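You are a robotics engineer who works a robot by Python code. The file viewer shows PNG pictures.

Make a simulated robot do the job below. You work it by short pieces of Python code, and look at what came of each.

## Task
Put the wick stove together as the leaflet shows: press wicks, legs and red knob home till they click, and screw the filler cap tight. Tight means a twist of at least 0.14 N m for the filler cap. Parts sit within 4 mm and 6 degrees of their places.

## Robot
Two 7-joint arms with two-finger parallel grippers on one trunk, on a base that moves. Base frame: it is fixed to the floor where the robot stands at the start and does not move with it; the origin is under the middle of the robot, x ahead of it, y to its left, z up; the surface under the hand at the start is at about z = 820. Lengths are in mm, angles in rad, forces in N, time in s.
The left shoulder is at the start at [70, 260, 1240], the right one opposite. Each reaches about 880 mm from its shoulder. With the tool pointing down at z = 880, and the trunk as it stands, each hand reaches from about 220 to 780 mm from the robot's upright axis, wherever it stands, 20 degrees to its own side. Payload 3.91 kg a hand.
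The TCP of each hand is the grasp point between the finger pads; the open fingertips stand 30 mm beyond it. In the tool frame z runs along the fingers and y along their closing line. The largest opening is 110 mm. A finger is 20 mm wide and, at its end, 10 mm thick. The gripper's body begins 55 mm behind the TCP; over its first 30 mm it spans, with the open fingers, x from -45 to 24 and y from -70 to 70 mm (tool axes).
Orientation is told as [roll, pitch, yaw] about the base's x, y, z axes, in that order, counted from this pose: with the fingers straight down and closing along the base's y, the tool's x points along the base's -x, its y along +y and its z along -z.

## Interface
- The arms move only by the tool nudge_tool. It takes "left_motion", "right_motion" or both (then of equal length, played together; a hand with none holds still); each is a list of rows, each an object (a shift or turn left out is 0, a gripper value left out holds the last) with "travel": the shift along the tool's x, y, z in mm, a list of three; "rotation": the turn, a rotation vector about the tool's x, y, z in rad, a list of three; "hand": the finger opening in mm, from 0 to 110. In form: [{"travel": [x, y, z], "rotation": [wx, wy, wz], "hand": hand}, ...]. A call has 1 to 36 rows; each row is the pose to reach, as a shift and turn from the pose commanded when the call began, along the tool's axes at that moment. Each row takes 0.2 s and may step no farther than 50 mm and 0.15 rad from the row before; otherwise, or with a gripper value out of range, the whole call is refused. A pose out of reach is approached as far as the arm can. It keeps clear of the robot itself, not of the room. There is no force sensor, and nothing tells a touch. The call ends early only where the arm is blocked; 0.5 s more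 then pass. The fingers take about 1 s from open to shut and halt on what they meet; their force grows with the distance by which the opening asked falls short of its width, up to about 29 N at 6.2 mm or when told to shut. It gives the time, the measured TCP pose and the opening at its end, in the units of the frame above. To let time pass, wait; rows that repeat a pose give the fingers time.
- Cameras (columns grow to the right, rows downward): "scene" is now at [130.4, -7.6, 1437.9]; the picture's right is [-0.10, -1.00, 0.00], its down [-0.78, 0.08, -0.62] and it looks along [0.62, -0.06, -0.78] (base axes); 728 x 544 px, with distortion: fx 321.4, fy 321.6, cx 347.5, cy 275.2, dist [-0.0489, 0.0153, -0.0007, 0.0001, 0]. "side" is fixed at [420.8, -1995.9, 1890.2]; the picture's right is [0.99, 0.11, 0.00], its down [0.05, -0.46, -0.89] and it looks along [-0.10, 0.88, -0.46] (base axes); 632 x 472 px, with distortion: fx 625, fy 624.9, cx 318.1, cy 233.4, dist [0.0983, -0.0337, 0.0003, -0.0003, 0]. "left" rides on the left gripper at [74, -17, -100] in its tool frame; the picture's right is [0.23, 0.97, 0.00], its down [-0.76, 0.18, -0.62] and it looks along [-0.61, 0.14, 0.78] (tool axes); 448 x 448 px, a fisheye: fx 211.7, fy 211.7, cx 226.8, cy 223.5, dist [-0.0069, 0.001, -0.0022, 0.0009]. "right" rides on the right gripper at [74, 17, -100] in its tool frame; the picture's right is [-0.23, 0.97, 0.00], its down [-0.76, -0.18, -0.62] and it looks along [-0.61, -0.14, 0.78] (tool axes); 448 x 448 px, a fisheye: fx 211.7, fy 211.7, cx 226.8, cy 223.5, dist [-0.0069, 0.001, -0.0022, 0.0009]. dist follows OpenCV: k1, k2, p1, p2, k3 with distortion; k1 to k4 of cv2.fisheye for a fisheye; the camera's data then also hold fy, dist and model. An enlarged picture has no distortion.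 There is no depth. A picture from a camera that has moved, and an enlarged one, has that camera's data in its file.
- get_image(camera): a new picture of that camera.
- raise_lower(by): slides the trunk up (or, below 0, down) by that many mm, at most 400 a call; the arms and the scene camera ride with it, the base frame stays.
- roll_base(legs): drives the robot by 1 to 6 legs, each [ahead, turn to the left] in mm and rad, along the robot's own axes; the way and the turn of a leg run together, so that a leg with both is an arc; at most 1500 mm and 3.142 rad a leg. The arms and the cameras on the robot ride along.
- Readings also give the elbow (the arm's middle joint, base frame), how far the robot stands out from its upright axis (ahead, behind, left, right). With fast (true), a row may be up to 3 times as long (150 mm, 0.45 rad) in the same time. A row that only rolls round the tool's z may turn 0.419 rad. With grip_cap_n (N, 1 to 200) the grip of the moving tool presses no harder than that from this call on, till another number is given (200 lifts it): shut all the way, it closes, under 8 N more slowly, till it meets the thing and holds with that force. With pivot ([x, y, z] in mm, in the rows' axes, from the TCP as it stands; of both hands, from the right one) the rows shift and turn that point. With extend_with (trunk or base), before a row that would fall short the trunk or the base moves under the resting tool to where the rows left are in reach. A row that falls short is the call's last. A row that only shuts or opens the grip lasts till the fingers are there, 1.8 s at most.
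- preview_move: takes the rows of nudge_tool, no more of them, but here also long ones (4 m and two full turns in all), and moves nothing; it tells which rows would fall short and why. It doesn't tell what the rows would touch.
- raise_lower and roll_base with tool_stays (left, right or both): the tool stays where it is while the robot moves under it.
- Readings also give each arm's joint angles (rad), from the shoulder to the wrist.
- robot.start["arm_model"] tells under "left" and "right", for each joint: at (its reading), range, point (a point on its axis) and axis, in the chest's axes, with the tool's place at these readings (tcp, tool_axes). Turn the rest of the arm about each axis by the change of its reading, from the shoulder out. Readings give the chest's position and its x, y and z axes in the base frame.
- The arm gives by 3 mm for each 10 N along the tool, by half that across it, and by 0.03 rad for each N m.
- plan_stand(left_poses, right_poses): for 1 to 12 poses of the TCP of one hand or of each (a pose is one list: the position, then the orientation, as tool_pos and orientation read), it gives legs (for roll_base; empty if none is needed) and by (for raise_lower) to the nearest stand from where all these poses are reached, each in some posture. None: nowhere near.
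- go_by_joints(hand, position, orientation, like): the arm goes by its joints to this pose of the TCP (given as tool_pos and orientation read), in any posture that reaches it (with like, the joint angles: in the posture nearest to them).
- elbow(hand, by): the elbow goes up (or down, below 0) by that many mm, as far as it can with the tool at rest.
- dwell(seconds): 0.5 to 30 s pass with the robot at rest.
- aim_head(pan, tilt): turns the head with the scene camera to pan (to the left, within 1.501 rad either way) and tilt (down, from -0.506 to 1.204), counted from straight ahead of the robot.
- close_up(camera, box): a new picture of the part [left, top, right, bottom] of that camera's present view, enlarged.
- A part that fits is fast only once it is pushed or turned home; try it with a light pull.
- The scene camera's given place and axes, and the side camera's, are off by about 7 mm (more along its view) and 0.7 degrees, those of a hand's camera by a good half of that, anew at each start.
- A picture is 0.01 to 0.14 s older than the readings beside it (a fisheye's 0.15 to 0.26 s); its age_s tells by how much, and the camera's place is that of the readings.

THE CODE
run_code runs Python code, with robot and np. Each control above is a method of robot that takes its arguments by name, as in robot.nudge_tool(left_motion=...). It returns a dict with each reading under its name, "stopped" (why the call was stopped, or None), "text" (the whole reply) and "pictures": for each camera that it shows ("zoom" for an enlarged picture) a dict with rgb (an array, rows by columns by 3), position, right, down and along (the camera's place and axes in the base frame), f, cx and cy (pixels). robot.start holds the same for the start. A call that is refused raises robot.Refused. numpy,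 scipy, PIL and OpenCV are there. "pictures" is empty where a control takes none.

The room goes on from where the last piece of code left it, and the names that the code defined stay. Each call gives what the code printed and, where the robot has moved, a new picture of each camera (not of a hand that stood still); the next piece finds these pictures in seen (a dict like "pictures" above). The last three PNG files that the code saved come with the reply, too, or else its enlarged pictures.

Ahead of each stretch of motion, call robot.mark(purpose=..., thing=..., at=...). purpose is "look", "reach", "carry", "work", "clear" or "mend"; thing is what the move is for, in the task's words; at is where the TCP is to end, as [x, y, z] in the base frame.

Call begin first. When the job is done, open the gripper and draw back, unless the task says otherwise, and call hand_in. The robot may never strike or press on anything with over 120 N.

Request:
begin()

```text
The code runs in /workdir/runs/start0.
clock: 0.0
left_tool_pos: [483.9, 337.6, 1094.0]
left_orientation: [0.0, 0.0, -0.002]
left_grip_width: 110.2
left_joint angles: [2.091, 0.806, -1.937, 1.946, -1.459, 0.335, 2.665]
left_elbow: [320.6, 515.0, 1371.2]
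right_tool_pos: [455.1, -44.2, 1094.8]
right_orientation: [-0.001, 0.0, -0.001]
right_grip_width: 110.0
right_joint angles: [1.997, 0.134, -1.726, 1.862, -1.354, 0.375, -2.976]
right_elbow: [416.9, -279.5, 1393.3]
trunk travel left (down, up): [-750.0, 190.0]
robot x, y, heading: [2.7, -1.5, -0.003]
stands out: [535.0, 284.0, 589.0, 343.0]
chest position: [-0.1, 1.5, 1239.3]
chest axes: [[1.0, 0.0, -0.0002], [0.0, 1.0, -0.0001], [0.0002, 0.0001, 1.0]]
head pan, tilt: [-0.098, 0.902]
at 0 s; pictures: scene, right, left, side
```

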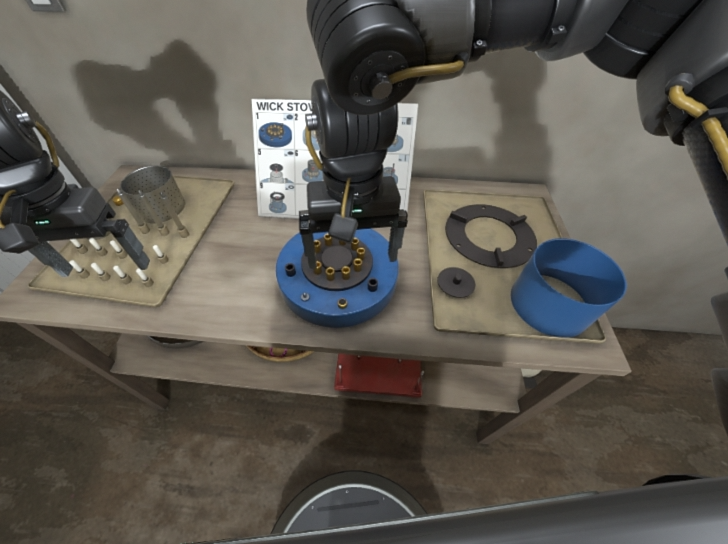

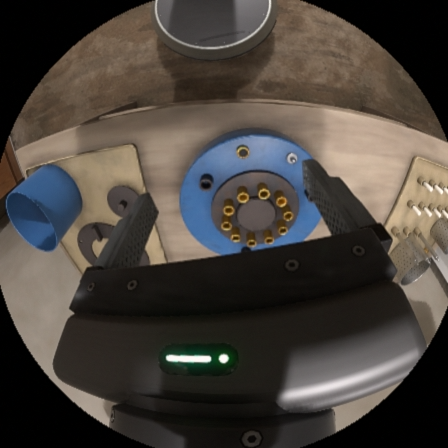

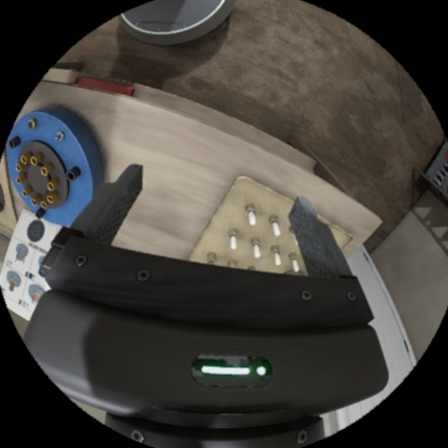

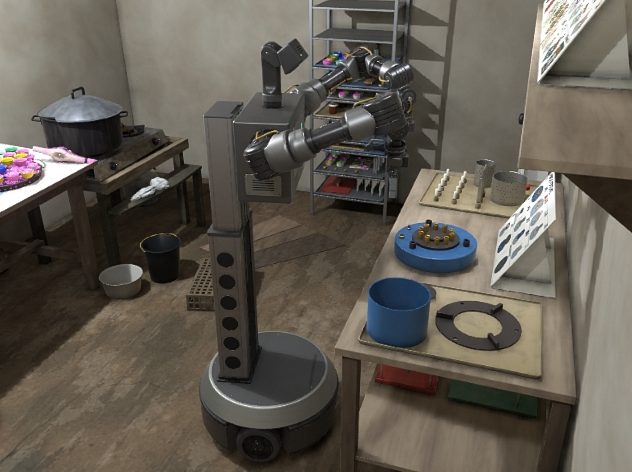

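```python
from PIL import Image
import cv2, json
print(robot.start.keys())
print(json.dumps(robot.start['arm_model'],default=lambda a:np.array(a).tolist()))
def save(p,name):
    Image.fromarray(np.asarray(p['rgb']).astype(np.uint8)).save(name)
r=robot.close_up(camera='scene',box=[240,90,430,230]); print(r['text']); z=r['pictures']['zoom']; print({k:v for k,v in z.items() if k!='rgb'}, z['rgb'].shape); save(z,'a.png')
r=robot.close_up(camera='scene',box=[20,150,240,315]); save(r['pictures']['zoom'],'b.png')
r=robot.close_up(camera='side',box=[410,150,570,270]); save(r['pictures']['zoom'],'c.png')
```

```text
dict_keys(['stopped', 'text', 'clock', 'left_tool_pos', 'left_orientation', 'left_grip_width', 'left_joint angles', 'left_elbow', 'right_tool_pos', 'right_orientation', 'right_grip_width', 'right_joint angles', 'right_elbow', 'trunk travel left (down, up)', 'robot x, y, heading', 'stands out', 'chest position', 'chest axes', 'head pan, tilt', 'pictures', 'arm_model'])
{"left": {"at": [2.09108, 0.80564, -1.93749, 1.94691, -1.45997, 0.33528, 2.66477], "range": [[-1.15192, 2.96706], [-0.40143, 2.56563], [-2.56563, 2.56563], [0.03491, 2.51327], [-1.46608, 1.46608], [-2.00713, 2.00713], [-3.00197, 3.00197]], "point": [[69.8, 187.6, 0.1], [69.8, 260.0, 0.1], [138.0, 341.8, 39.2], [320.8, 512.8, 131.2], [460.2, 325.2, 117.2], [482.9, 336.9, 44.0], [482.9, 336.9, -11.0]], "axis": [[0.0, -1.0, -0.0001], [-0.4973, -0.0001, 0.8676], [-0.601, -0.7212, -0.3446], [0.2399, 0.2485, -0.9385], [-0.839, -0.4333, -0.3292], [-0.4589, 0.8885, 0.0], [-0.0001, -0.0001, 1.0]], "slides": [false, false, false, false, false, false, false], "tcp": [482.9, 336.9, -146.0], "tool_axes": [[-1.0, 0.0001, -0.0001], [0.0001, 1.0, 0.0001], [0.0001, 0.0001, -1.0]]}, "right": {"at": [1.99578, 0.13369, -1.72543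, 1.86139, -1.35455, 0.37542, -2.97648], "range": [[-1.15192, 2.96706], [-0.40143, 2.56563], [-2.56563, 2.56563], [0.03491, 2.51327], [-1.46608, 1.46608], [-2.00713, 2.00713], [-3.00197, 3.00197]], "point": [[69.8, -188.0, 0.1], [69.8, -260.3, 0.0], [172.3, -275.5, 46.5], [417.1, -280.4, 152.1], [426.3, -49.1, 117.2], [454.4, -44.4, 45.1], [454.4, -44.4, -9.9]], "axis": [[0.0, -1.0, -0.0001], [0.4125, 0.0001, -0.911], [0.9028, -0.1333, 0.4088], [-0.3889, 0.1525, 0.9086], [0.9176, 0.1529, 0.3671], [-0.1644, 0.9864, 0.0002], [0.0003, 0.0003, -1.0]], "slides": [false, false, false, false, false, false, false], "tcp": [454.4, -44.3, -144.9], "tool_axes": [[-1.0, -0.0001, -0.0003], [-0.0001, 1.0, 0.0003], [0.0003, 0.0003, -1.0]]}}
3.76 times; it has an f, cx and cy of its own
{'position': array([ 130.4,   -7.6, 1437.9]), 'right': array([-9.700e-02, -9.953e-01,  2.000e-04]), 'down': array([-0.7809,  0.076 , -0.6201]), 'along': array([ 0.6171, -0.0603, -0.7845]), 'f': 1209.9, 'cx': 412.3, 'cy': 711.1, 'age_s': 0.119} (543, 728, 3)
at 0 s; pictures: a.png, b.png, c.png
```

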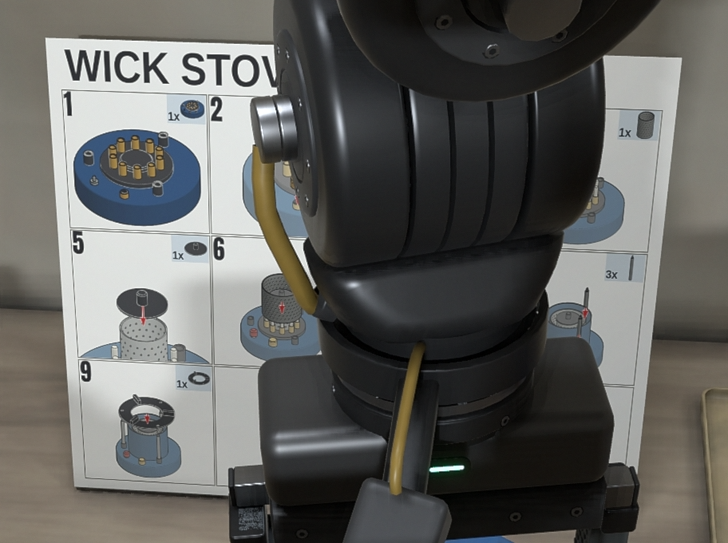

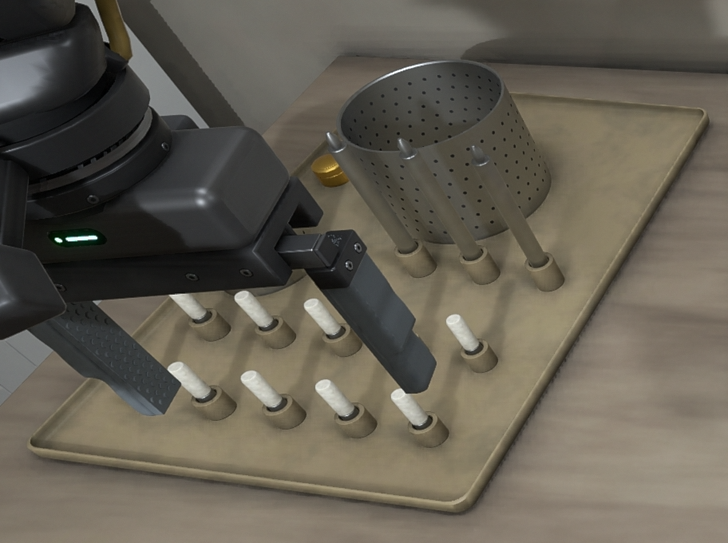

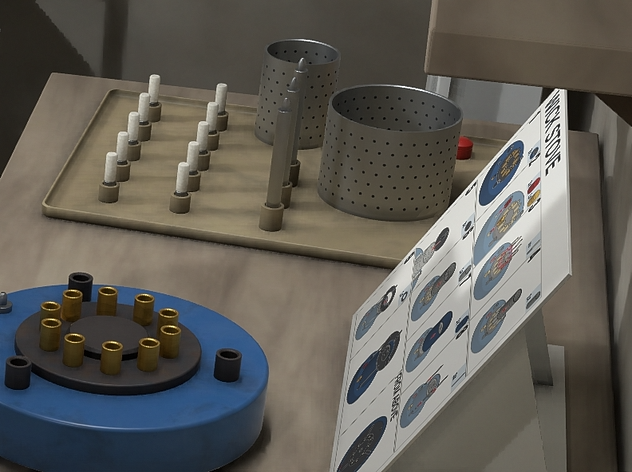

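```python
r=robot.close_up(camera='side',box=[465,170,595,290]); save(r['pictures']['zoom'],'a.png'); zl=r['pictures']['zoom']
r=robot.close_up(camera='side',box=[510,0,632,95]); save(r['pictures']['zoom'],'b.png')
r=robot.close_up(camera='scene',box=[420,185,640,350]); save(r['pictures']['zoom'],'c.png')
```

```text
at 0 s; pictures: a.png, b.png, c.png
```

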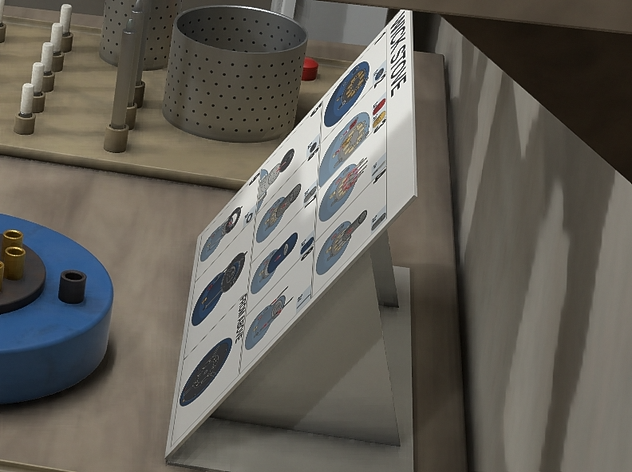

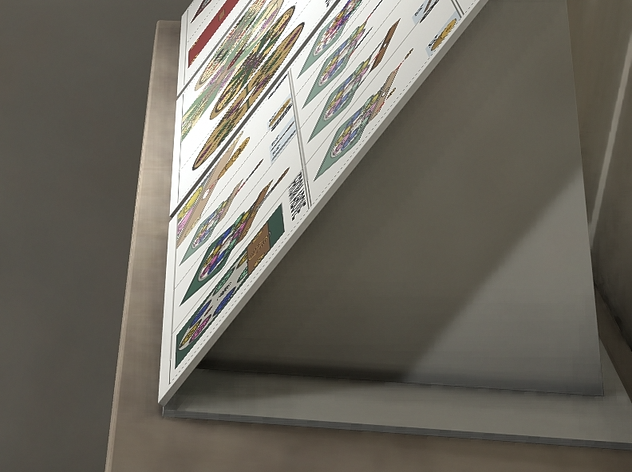

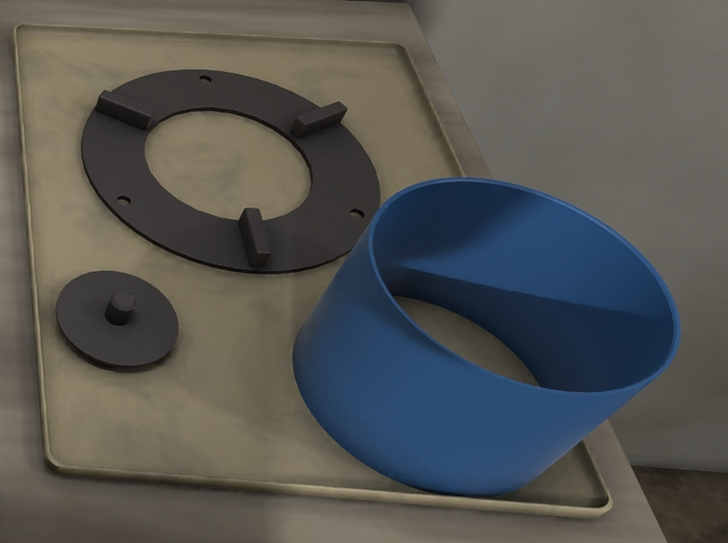

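```python
from scipy.spatial.transform import Rotation as Rot, Slerp
R0=np.diag([-1.,1,-1])
def ori2R(o): return Rot.from_euler('xyz',o).as_matrix()@R0
def R2ori(R): return Rot.from_matrix(R@R0.T).as_euler('xyz')
last=dict(robot.start)
cmd={h:[np.array(robot.start[h+'_tool_pos'],float),ori2R(robot.start[h+'_orientation'])] for h in('left','right')}
def meas(h,r=None):
    r=r or last
    return np.array(r[h+'_tool_pos'],float),ori2R(r[h+'_orientation'])
def mkrows(h,poses):
    p0,Rc=cmd[h]; rows=[]
    for p,R,g in poses:
        row={'travel':(Rc.T@(np.array(p)-p0)).tolist(),'rotation':Rot.from_matrix(Rc.T@R).as_rotvec().tolist()}
        if g is not None: row['hand']=float(g)
        rows.append(row)
    return rows
def line(p0,Ra,p1,Rb,step=40,rstep=0.12,g=None,n=None,ease=True):
    p0=np.array(p0,float);p1=np.array(p1,float)
    ang=Rot.from_matrix(Ra.T@Rb).magnitude()
    if n is None: n=max(1,int(np.ceil(max(np.linalg.norm(p1-p0)/step,ang/rstep))))
    rv=Rot.from_matrix(Ra.T@Rb).as_rotvec()
    return [(p0+(p1-p0)*t,Ra@Rot.from_rotvec(rv*t).as_matrix(),g) for t in np.arange(1,n+1)/n]
def status(r,hs=('left','right')):
    for h in hs:
        print(h,'pos',r[h+'_tool_pos'],'ori',r[h+'_orientation'],'grip',r[h+'_grip_width'],'cmd',np.round(cmd[h][0],1),np.round(R2ori(cmd[h][1]),3),'q',r[h+'_joint angles'],'elb',r[h+'_elbow'])
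    print('clock',r['clock'],'stopped',r['stopped'],'chest',r['chest position'])
def play(h,poses,quiet=False,**kw):
    global last
    r=robot.nudge_tool(**{h+'_motion':mkrows(h,poses)},**kw)
    last=r
    cmd[h]=[np.array(poses[-1][0],float),poses[-1][1]]
    if r['stopped']: print('STOPPED',r['text'])
    if not quiet: status(r,(h,))
    return r
def prev(h,poses):
    r=robot.preview_move(**{h+'_motion':mkrows(h,poses)}); print(r['text']); return r
P=line(*cmd['right'],[440,-340,1110],ori2R([0,0,0]))
prev('right',P)
robot.mark(purpose='look',thing='leaflet',at=[440,-340,1110])
r=play('right',P); print(r['text']); print(r['pictures'].keys())
r=robot.close_up(camera='scene',box=[245,92,425,225]); save(r['pictures']['zoom'],'a.png')
```

```text
right hand would fall short: row 4, 5, 6, 7, 8 (row 4: joint 3, 7 at its end (1 is at the shoulder); short by 9.0 mm and 0.0 rad; another posture of the arm reaches the last pose; with extend_with the robot looks for a place from which the rows are in reach)
right pos [447.1, -182.8, 1100.9] ori [-0.001, 0.0, -0.001] grip 110.0 cmd [ 440. -340. 1110.] [0. 0. 0.] q [2.503, 0.208, -2.559, 2.14, -0.548, 0.459, -3.012] elb [312.9, -321.8, 1526.2]
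clock 2.1 stopped None chest [0.3, 1.0, 1239.5]
clock: 2.1
left_tool_pos: [484.7, 337.5, 1093.7]
left_orientation: [0.0, 0.0, -0.002]
left_grip_width: 110.2
left_joint angles: [2.091, 0.806, -1.937, 1.946, -1.459, 0.335, 2.663]
left_elbow: [320.6, 515.0, 1371.2]
right_tool_pos: [447.1, -182.8, 1100.9]
right_orientation: [-0.001, 0.0, -0.001]
right_grip_width: 110.0
right_joint angles: [2.503, 0.208, -2.559, 2.14, -0.548, 0.459, -3.012]
right_elbow: [312.9, -321.8, 1526.2]
right hand out of reach, approached as far as the arm can: row 4 (row 4: joint 3, 7 at its end (1 is at the shoulder); short by 9.0 mm and 0.0 rad)
right joints allow a turn about the tool's z of: [5.934, 0.0]
trunk travel left (down, up): [-750.0, 190.0]
robot x, y, heading: [2.7, -1.5, -0.003]
stands out: [536.0, 284.0, 589.0, 394.0]
chest position: [0.3, 1.0, 1239.5]
chest axes: [[1.0, -0.0001, -0.0006], [0.0001, 1.0, 0.0003], [0.0006, -0.0003, 1.0]]
head pan, tilt: [-0.098, 0.902]
dict_keys([])
at 2 s; pictures: scene, right, side, a.png
```

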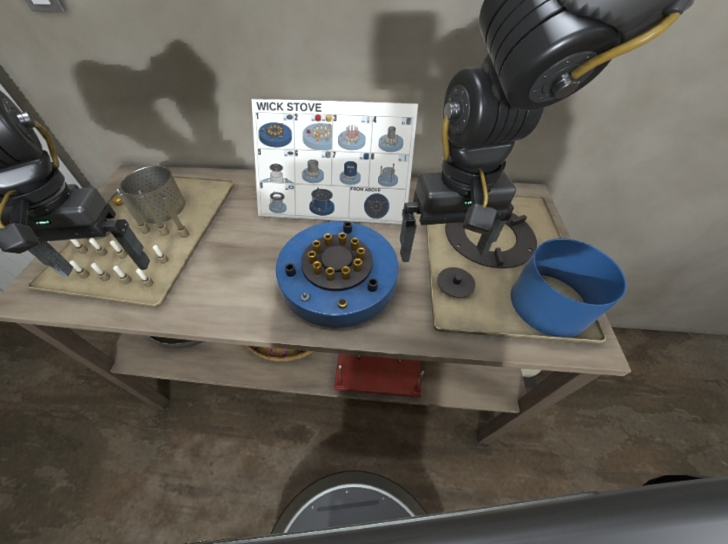

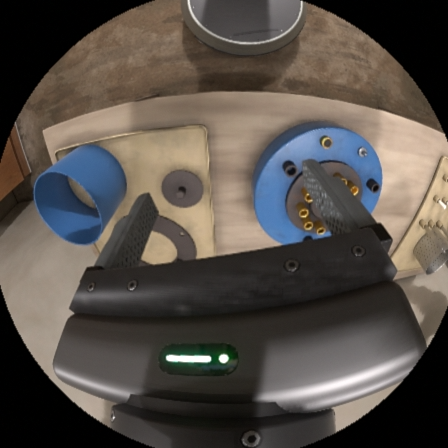

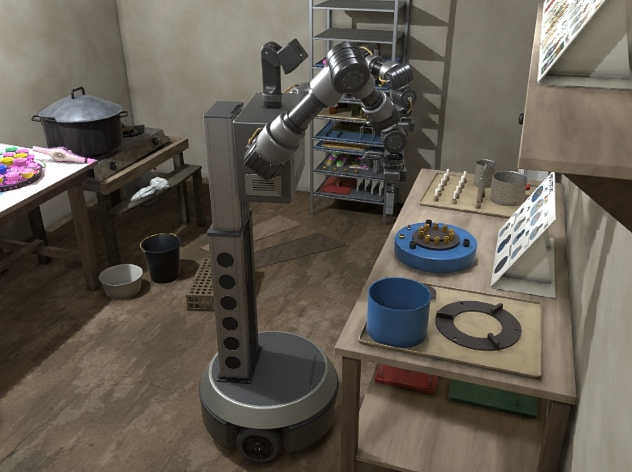

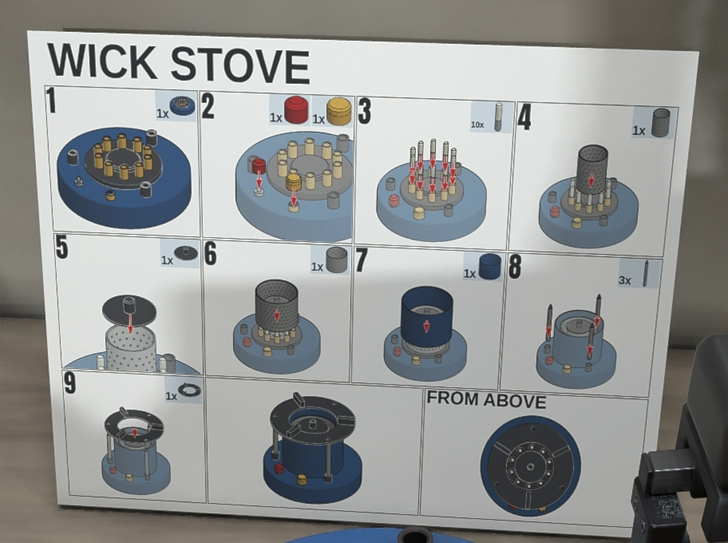

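```python
cmd['right']=list(meas('right'))
def zoom(cam,box,name=None,up=1):
    r=robot.close_up(camera=cam,box=[float(b) for b in box]); z=r['pictures']['zoom']
    if name:
        im=Image.fromarray(np.asarray(z['rgb']).astype(np.uint8))
        if up!=1: im=im.resize((int(im.width*up),int(im.height*up)),Image.LANCZOS)
        im.save(name)
    return z
zoom('scene',[252,108,372,190],'a.png',1.8)
zoom('scene',[305,108,425,190],'b.png',1.8)
zoom('scene',[275,145,415,225],'c.png',1.8);
```

```text
at 2 s; pictures: a.png, b.png, c.png
```

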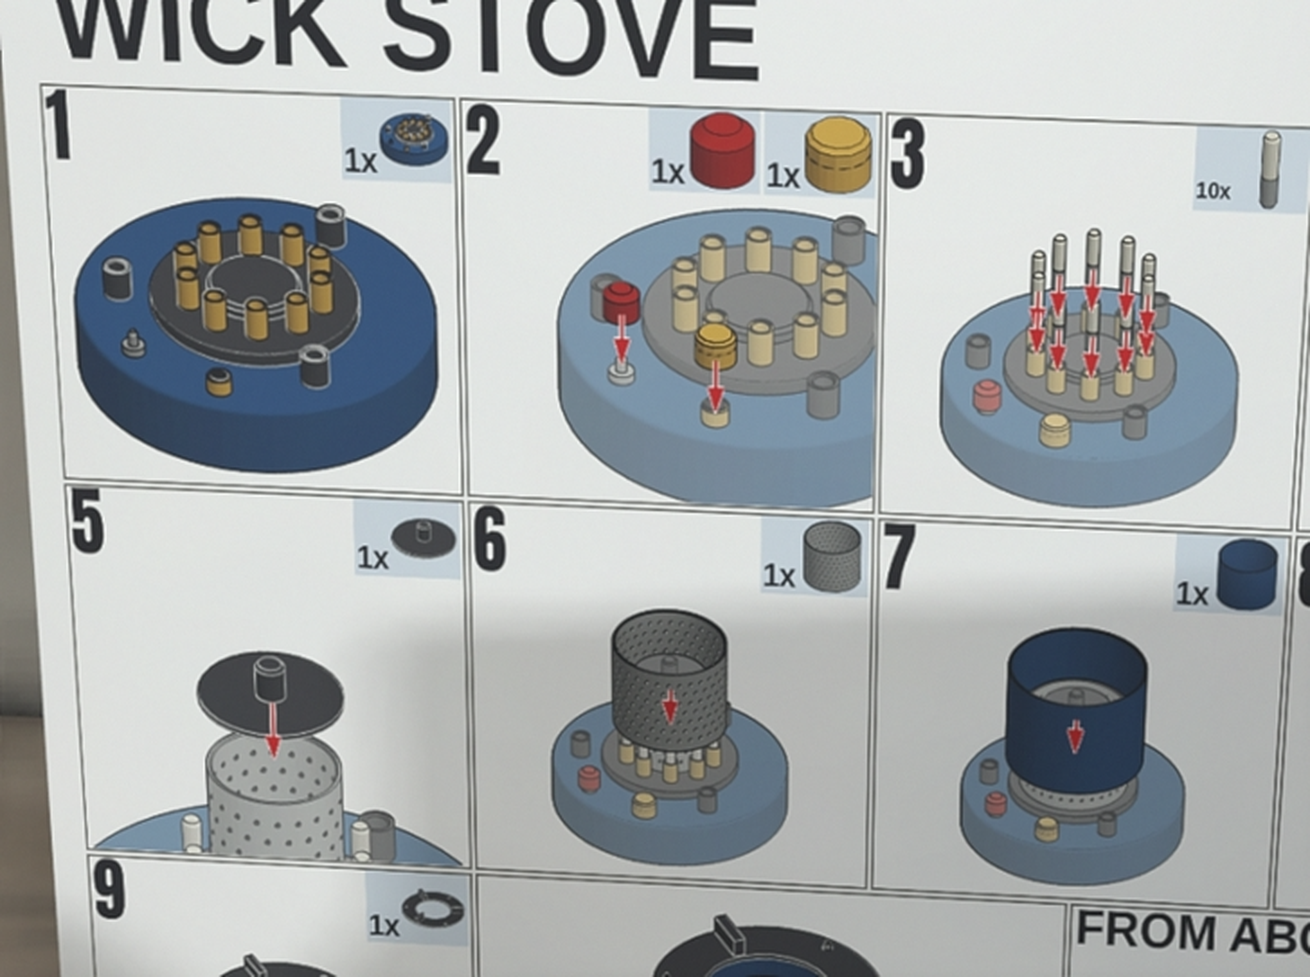

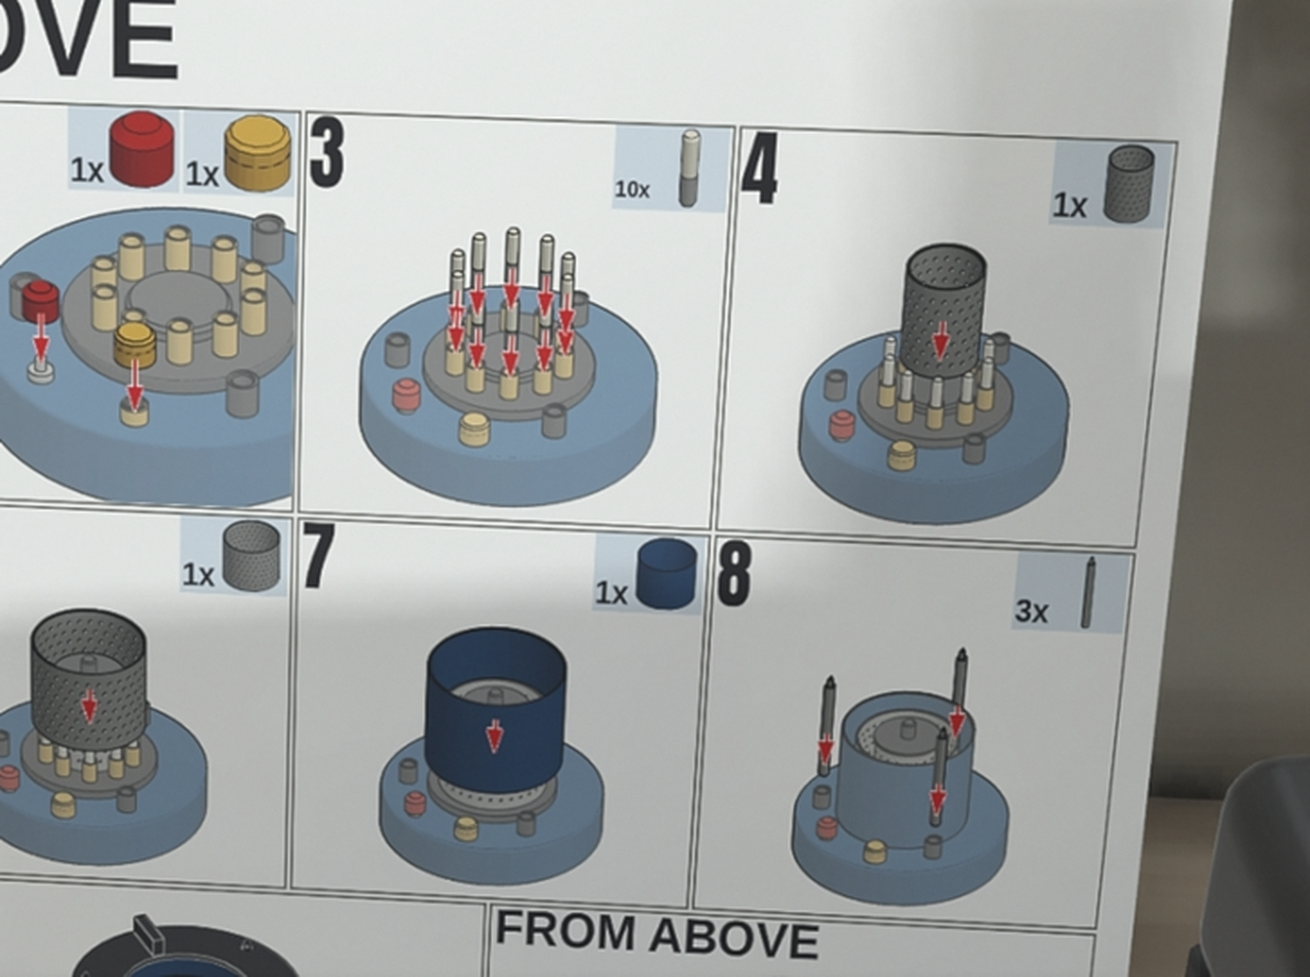

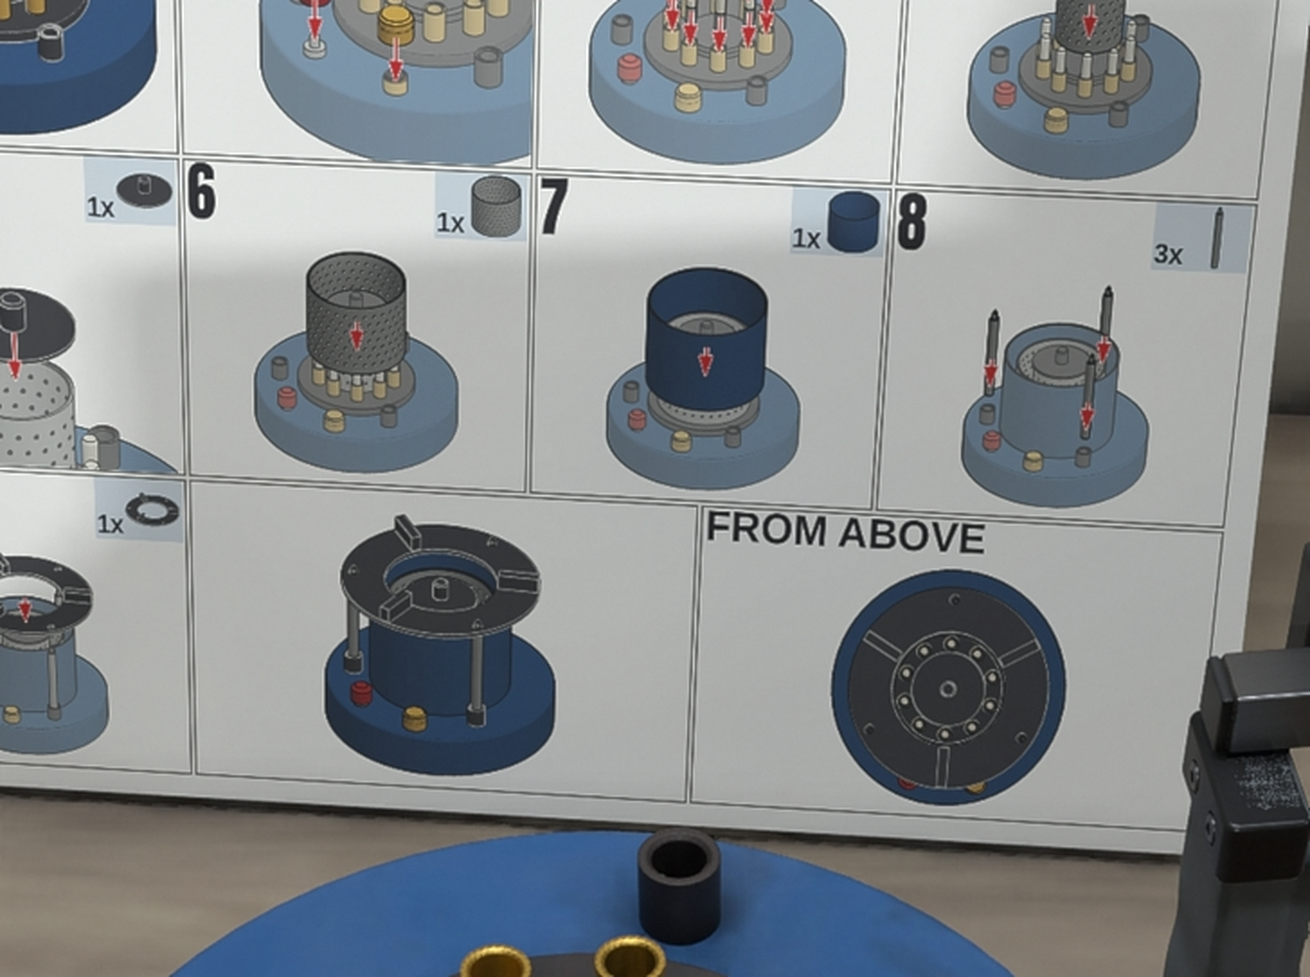

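```python
Z={}
Z['sc_tank']=zoom('scene',[270,215,405,330],'a.png',2)
Z['sd_tank']=zoom('side',[385,205,490,283],'b.png',2)
Z['r_tank']=zoom('right',[245,115,390,260],'c.png',2)
for k,z in Z.items(): print(k,{a:b for a,b in z.items() if a!='rgb'},z['rgb'].shape)
```

```text
sc_tank {'position': array([ 130.9,   -8.2, 1438. ]), 'right': array([-9.710e-02, -9.953e-01, -2.000e-04]), 'down': array([-0.7811,  0.0763, -0.6198]), 'along': array([ 0.6168, -0.06  , -0.7848]), 'f': 1511.7, 'cx': 411.2, 'cy': 284.1, 'age_s': 0.116} (543, 728, 3)
sd_tank {'position': array([  420.8, -1995.9,  1890.2]), 'right': array([0.9935, 0.1138, 0.    ]), 'down': array([ 0.0526, -0.4592, -0.8868]), 'along': array([-0.1009,  0.881 , -0.4622]), 'f': 3788.8, 'cx': -404.1, 'cy': 171.9, 'age_s': 0.118} (472, 632, 3)
r_tank {'position': array([ 374.4, -165.2, 1202.1]), 'right': array([ 2.264e-01,  9.740e-01, -3.000e-04]), 'down': array([ 0.7621, -0.177 ,  0.6227]), 'along': array([ 0.6064, -0.1413, -0.7824]), 'f': 433.5, 'cx': -37.8, 'cy': 337.2, 'age_s': 0.239} (448, 448, 3)
at 2 s; pictures: a.png, b.png, c.png
```

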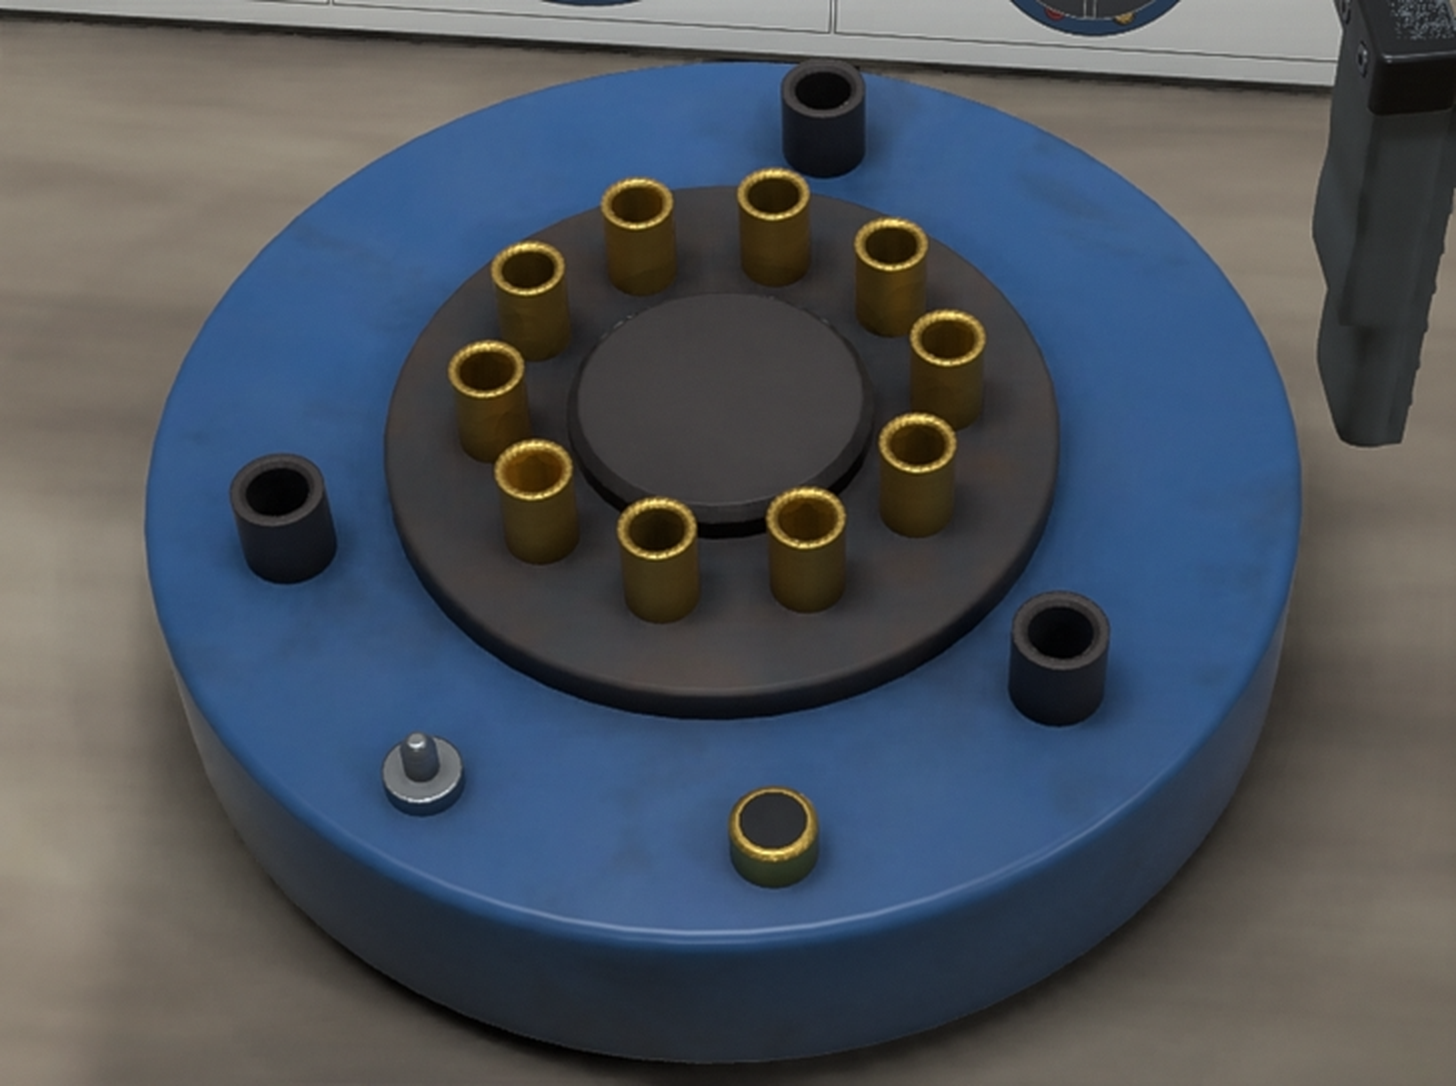

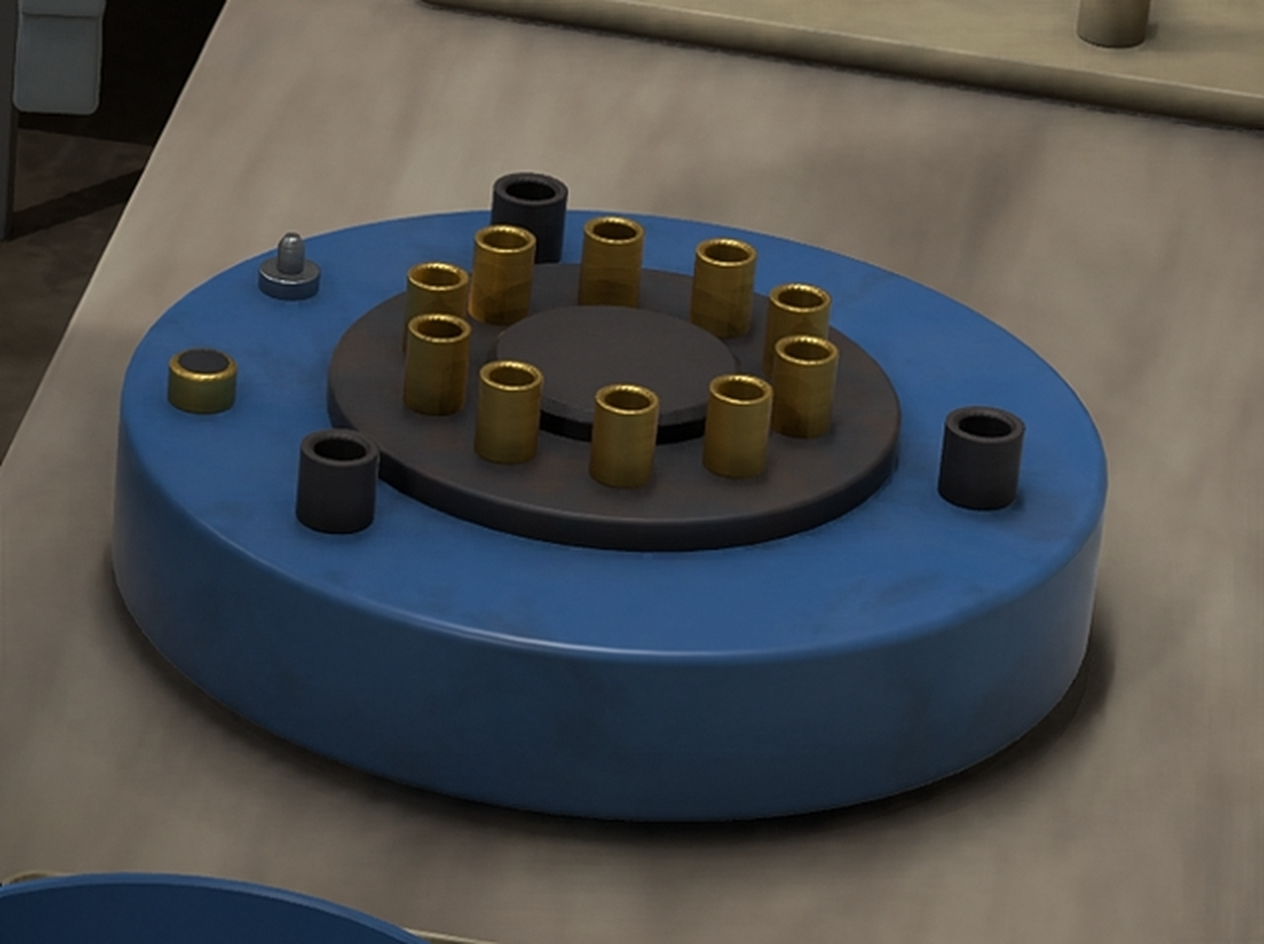

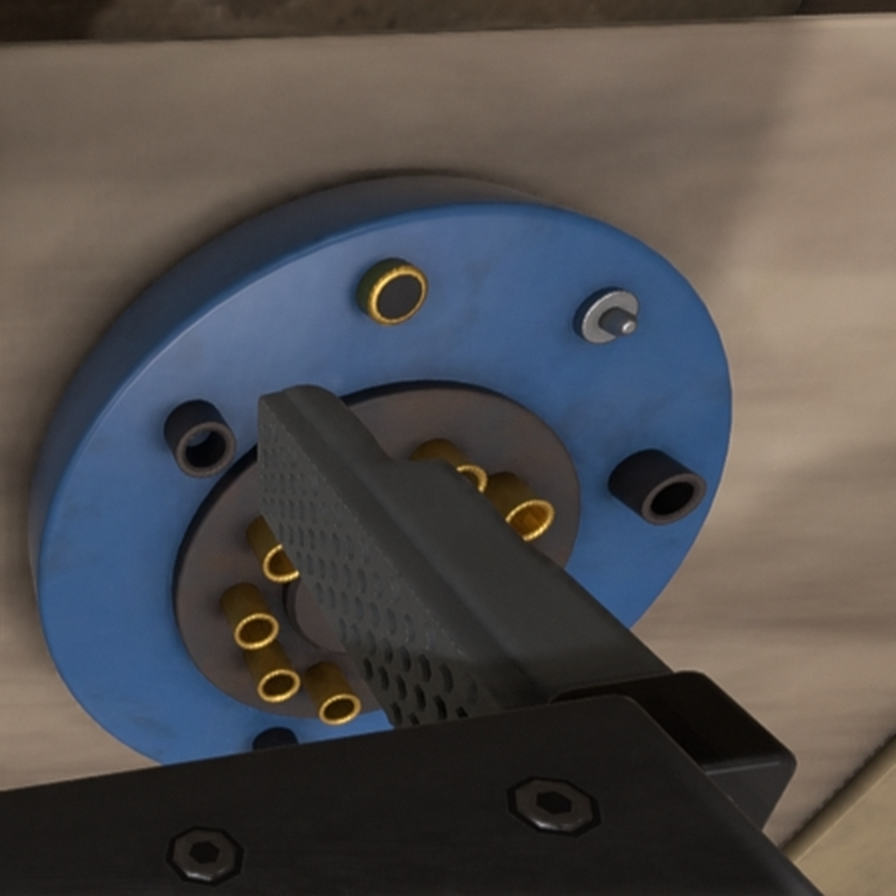

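```python
Z['sc_tray']=zoom('scene',[55,160,205,295],'a.png',2)
Z['sd_tray']=zoom('side',[425,143,530,221],'b.png',2)
Z['l_tray']=zoom('left',[190,175,320,305],'c.png',2)
Z['l_tank']=zoom('left',[5,105,115,230],None,2)
for k,z in Z.items(): print(k,{a:b for a,b in z.items() if a!='rgb'},z['rgb'].shape)
```

```text
sc_tank {'position': array([ 130.9,   -8.2, 1438. ]), 'right': array([-9.710e-02, -9.953e-01, -2.000e-04]), 'down': array([-0.7811,  0.0763, -0.6198]), 'along': array([ 0.6168, -0.06  , -0.7848]), 'f': 1511.7, 'cx': 411.2, 'cy': 284.1, 'age_s': 0.116} (543, 728, 3)
sd_tank {'position': array([  420.8, -1995.9,  1890.2]), 'right': array([0.9935, 0.1138, 0.    ]), 'down': array([ 0.0526, -0.4592, -0.8868]), 'along': array([-0.1009,  0.881 , -0.4622]), 'f': 3788.8, 'cx': -404.1, 'cy': 171.9, 'age_s': 0.118} (472, 632, 3)
r_tank {'position': array([ 374.4, -165.2, 1202.1]), 'right': array([ 2.264e-01,  9.740e-01, -3.000e-04]), 'down': array([ 0.7621, -0.177 ,  0.6227]), 'along': array([ 0.6064, -0.1413, -0.7824]), 'f': 433.5, 'cx': -37.8, 'cy': 337.2, 'age_s': 0.239} (448, 448, 3)
sc_tray {'position': array([ 130.9,   -8.2, 1438. ]), 'right': array([-9.710e-02, -9.953e-01, -2.000e-04]), 'down': array([-0.7811,  0.0763, -0.6198]), 'along': array([ 0.6168, -0.06  , -0.7848]), 'f': 1250.3, 'cx': 1232.7, 'cy': 462.4, 'age_s': 0.116} (543, 728, 3)
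sd_tray {'position': array([  420.8, -1995.9,  1890.2]), 'right': array([0.9935, 0.1138, 0.    ]), 'down': array([ 0.0526, -0.4592, -0.8868]), 'along': array([-0.1009,  0.881 , -0.4622]), 'f': 3800.5, 'cx': -645.4, 'cy': 547.2, 'age_s': 0.118} (472, 632, 3)
l_tray {'position': array([ 411.4,  320.6, 1193.3]), 'right': array([-2.273e-01,  9.738e-01,  1.000e-04]), 'down': array([0.7624, 0.178 , 0.6222]), 'along': array([ 0.6058,  0.1416, -0.7828]), 'f': 651.4, 'cx': 121.5, 'cy': 163.2, 'age_s': 0.248} (448, 448, 3)
l_tank {'position': array([ 411.4,  320.6, 1193.3]), 'right': array([-2.273e-01,  9.738e-01,  1.000e-04]), 'down': array([0.7624, 0.178 , 0.6222]), 'along': array([ 0.6058,  0.1416, -0.7828]), 'f': 204.0, 'cx': 437.3, 'cy': 437.3, 'age_s': 0.248} (448, 448, 3)
at 2 s; pictures: a.png, b.png, c.png
```

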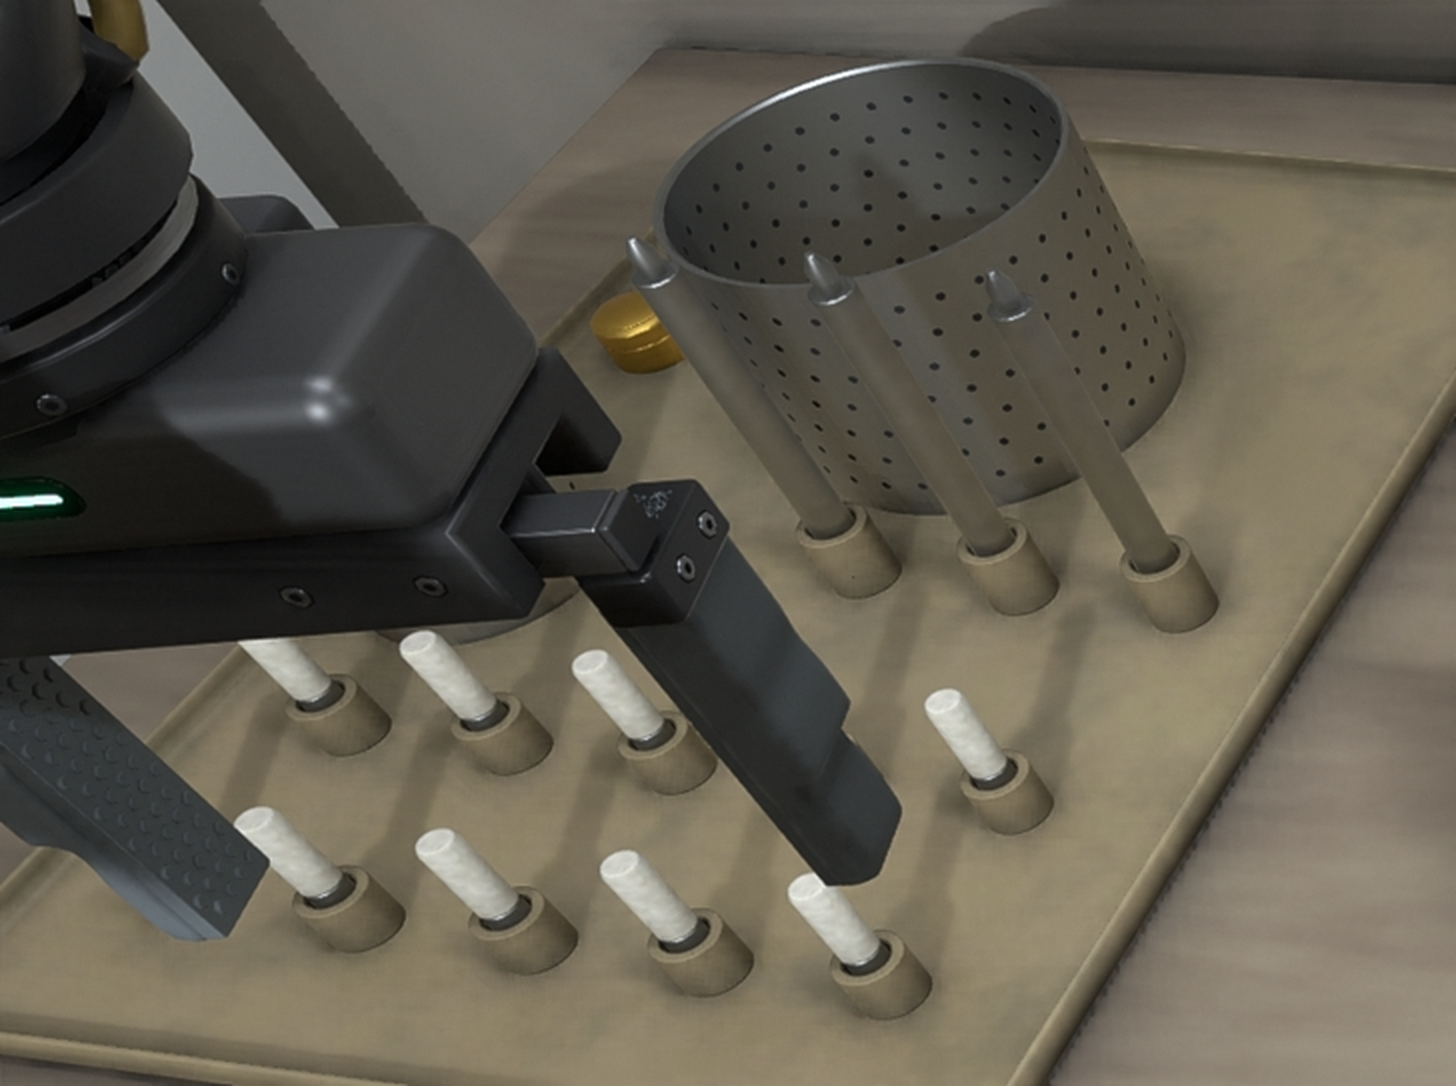

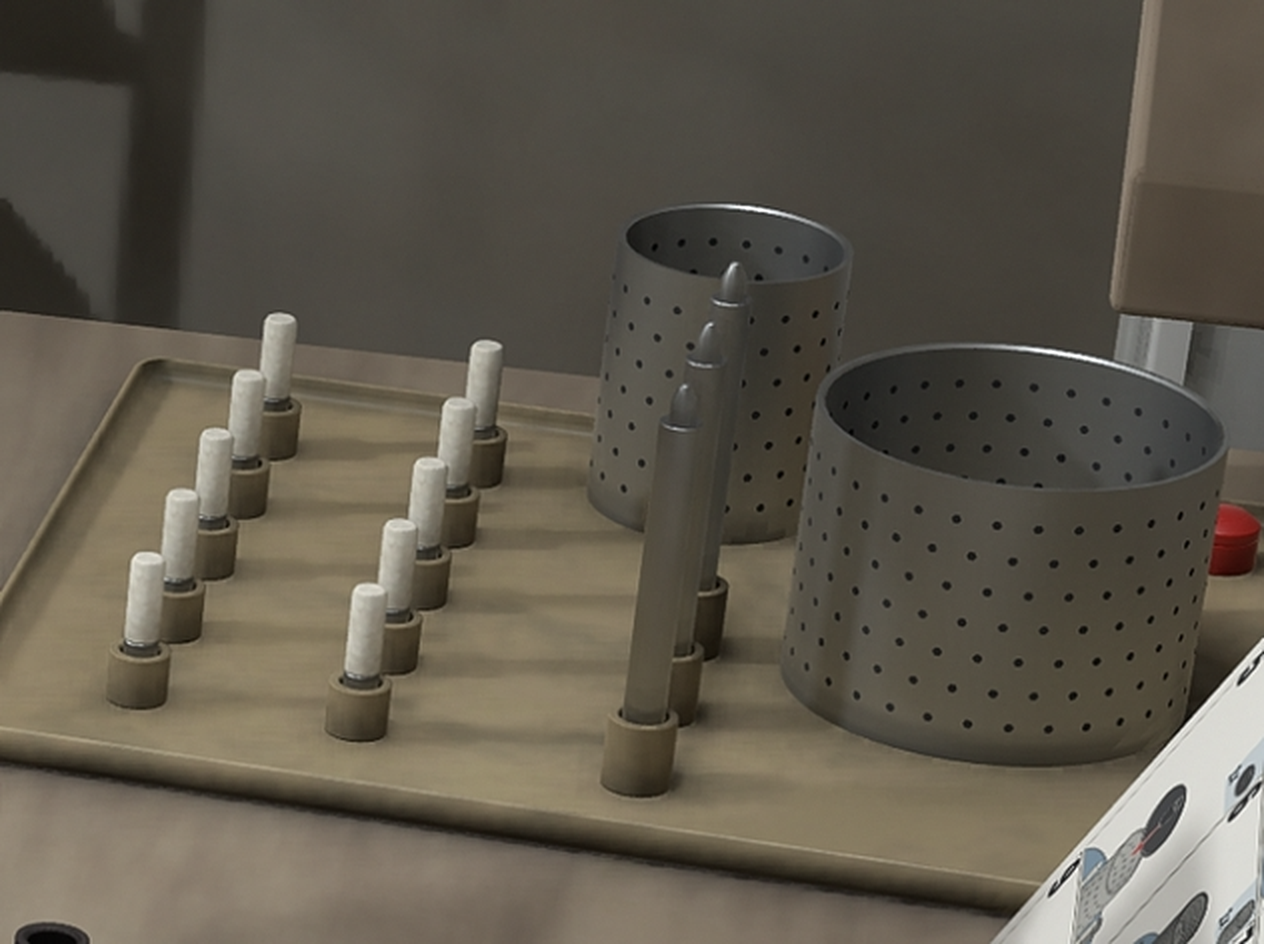

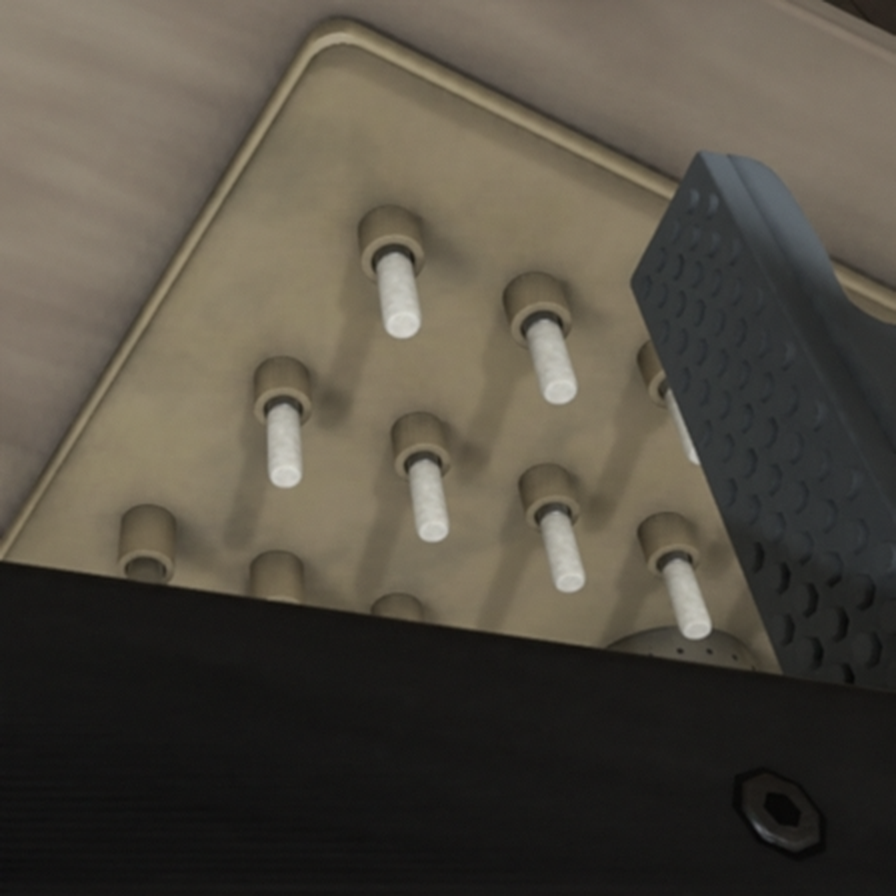

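```python
from scipy.optimize import least_squares
np.set_printoptions(precision=2,suppress=True,linewidth=160)
def camR(z):
    M=np.stack([z['right'],z['down'],z['along']],1).astype(float)
    U,_,Vt=np.linalg.svd(M); return U@Vt
def ray(z,uv,up=2):
    u=(np.array(uv,float)+.5)/up-.5
    d=camR(z)@np.array([(u[0]-z['cx'])/z['f'],(u[1]-z['cy'])/z['f'],1]); return np.array(z['position'],float),d/np.linalg.norm(d)
def tri(rs):
    A=np.zeros((3,3));b=np.zeros(3)
    for o,d in rs:
        M=np.eye(3)-np.outer(d,d);A+=M;b+=M@o
    p=np.linalg.solve(A,b); return p,[np.linalg.norm((np.eye(3)-np.outer(d,d))@(p-o)) for o,d in rs]
def onz(r,zz):
    o,d=r; return o+d*(zz-o[2])/d[2]
obs={'sc_tank':dict(T0=(637,203),T1=(774,193),T2=(891,243),T3=(948,336),T4=(918,440),T5=(806,515),T6=(657,526),T7=(534,467),T8=(486,367),T9=(528,266),Sf=(823,89),Sl=(278,489),Sr=(1060,628),sp=(416,741),fi=(774,820)),
'sd_tank':dict(T8=(612,229),T9=(724,252),T0=(799,297),T1=(806,349),T2=(740,388),T3=(626,398),T4=(511,375),T5=(439,327),T6=(437,276),T7=(505,238),Sl=(530,188),Sf=(985,424),Sr=(339,447),sp=(291,237),fi=(203,361)),
'r_tank':dict(fi=(398,293),sp=(627,326),Sr=(205,450),Sl=(673,499),T7=(530,520),T3=(256,631),T2=(279,685),T1=(339,708)),
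'sc_tray':dict(A0=(811,886),A1=(622,864),A2=(437,843),A3=(256,821),B0=(945,702),B2=(592,663),B3=(420,644),L0=(995,274),L1=(812,256),L2=(634,241)),
'sd_tray':dict(A0=(147,558),A1=(182,495),A2=(216,435),A3=(248,376),A4=(280,319),B0=(368,590),B1=(399,525),B2=(430,464),B3=(458,403),B4=(486,346),L0=(686,386),L1=(710,324),L2=(735,264)),
'l_tray':dict(A0=(402,324),A1=(560,392),B0=(286,476),B1=(433,531),B2=(569,582),B3=(696,628))}
pts={}
for n in sorted({k for o in obs.values() for k in o}):
    rs=[ray(Z[c],o[n]) for c,o in obs.items() if n in o]
    if len(rs)>1:
        p,e=tri(rs); pts[n]=p; print(n,p,np.array(e))
```

```text
A0 [643.58 429.58 862.53] [ 4.68 10.81  8.92]
A1 [658.84 489.12 861.91] [ 4.43 11.2   9.55]
A2 [671.32 552.09 855.98] [6.86 6.86]
A3 [686.11 610.53 855.7 ] [6.87 6.87]
B0 [715.4  409.47 864.31] [ 4.81 11.29  9.41]
B1 [730.13 464.32 863.86] [10.16 10.16]
B2 [745.48 526.59 863.45] [ 4.91 11.47  9.95]
B3 [759.82 584.65 863.46] [ 4.81 11.25  9.79]
L0 [803.67 379.41 951.65] [7.2 7.2]
L1 [818.27 438.11 951.3 ] [7.62 7.62]
L2 [833.25 496.91 950.44] [7.37 7.37]
Sf [712.95 -67.25 889.18] [7.17 7.17]
Sl [592.25  77.37 889.48] [ 5.19 10.12  8.02]
Sr [532.7  -98.59 888.69] [6.79 8.31 6.1 ]
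T0 [664.09 -16.15 900.47] [7.28 7.28]
T1 [664.01 -46.35 902.36] [6.19 9.56 6.11]
T2 [644.02 -73.09 902.37] [6.24 9.48 6.21]
T3 [612.04 -83.07 902.15] [6.41 9.33 6.15]
T4 [580.13 -76.44 900.89] [7.08 7.08]
T5 [560.88 -48.43 900.36] [6.91 6.91]
T6 [561.43 -14.44 899.64] [7. 7.]
T7 [581.71  17.22 901.79] [6.06 9.91 7.73]
T8 [613.24  22.73 899.92] [7.38 7.38]
T9 [644.89  11.49 900.19] [7.62 7.62]
fi [494.61 -29.56 878.2 ] [6.73 7.93 7.18]
sp [521.08  47.41 882.85] [5.73 9.25 7.77]
at 2 s; pictures: none, as the robot has not moved
```

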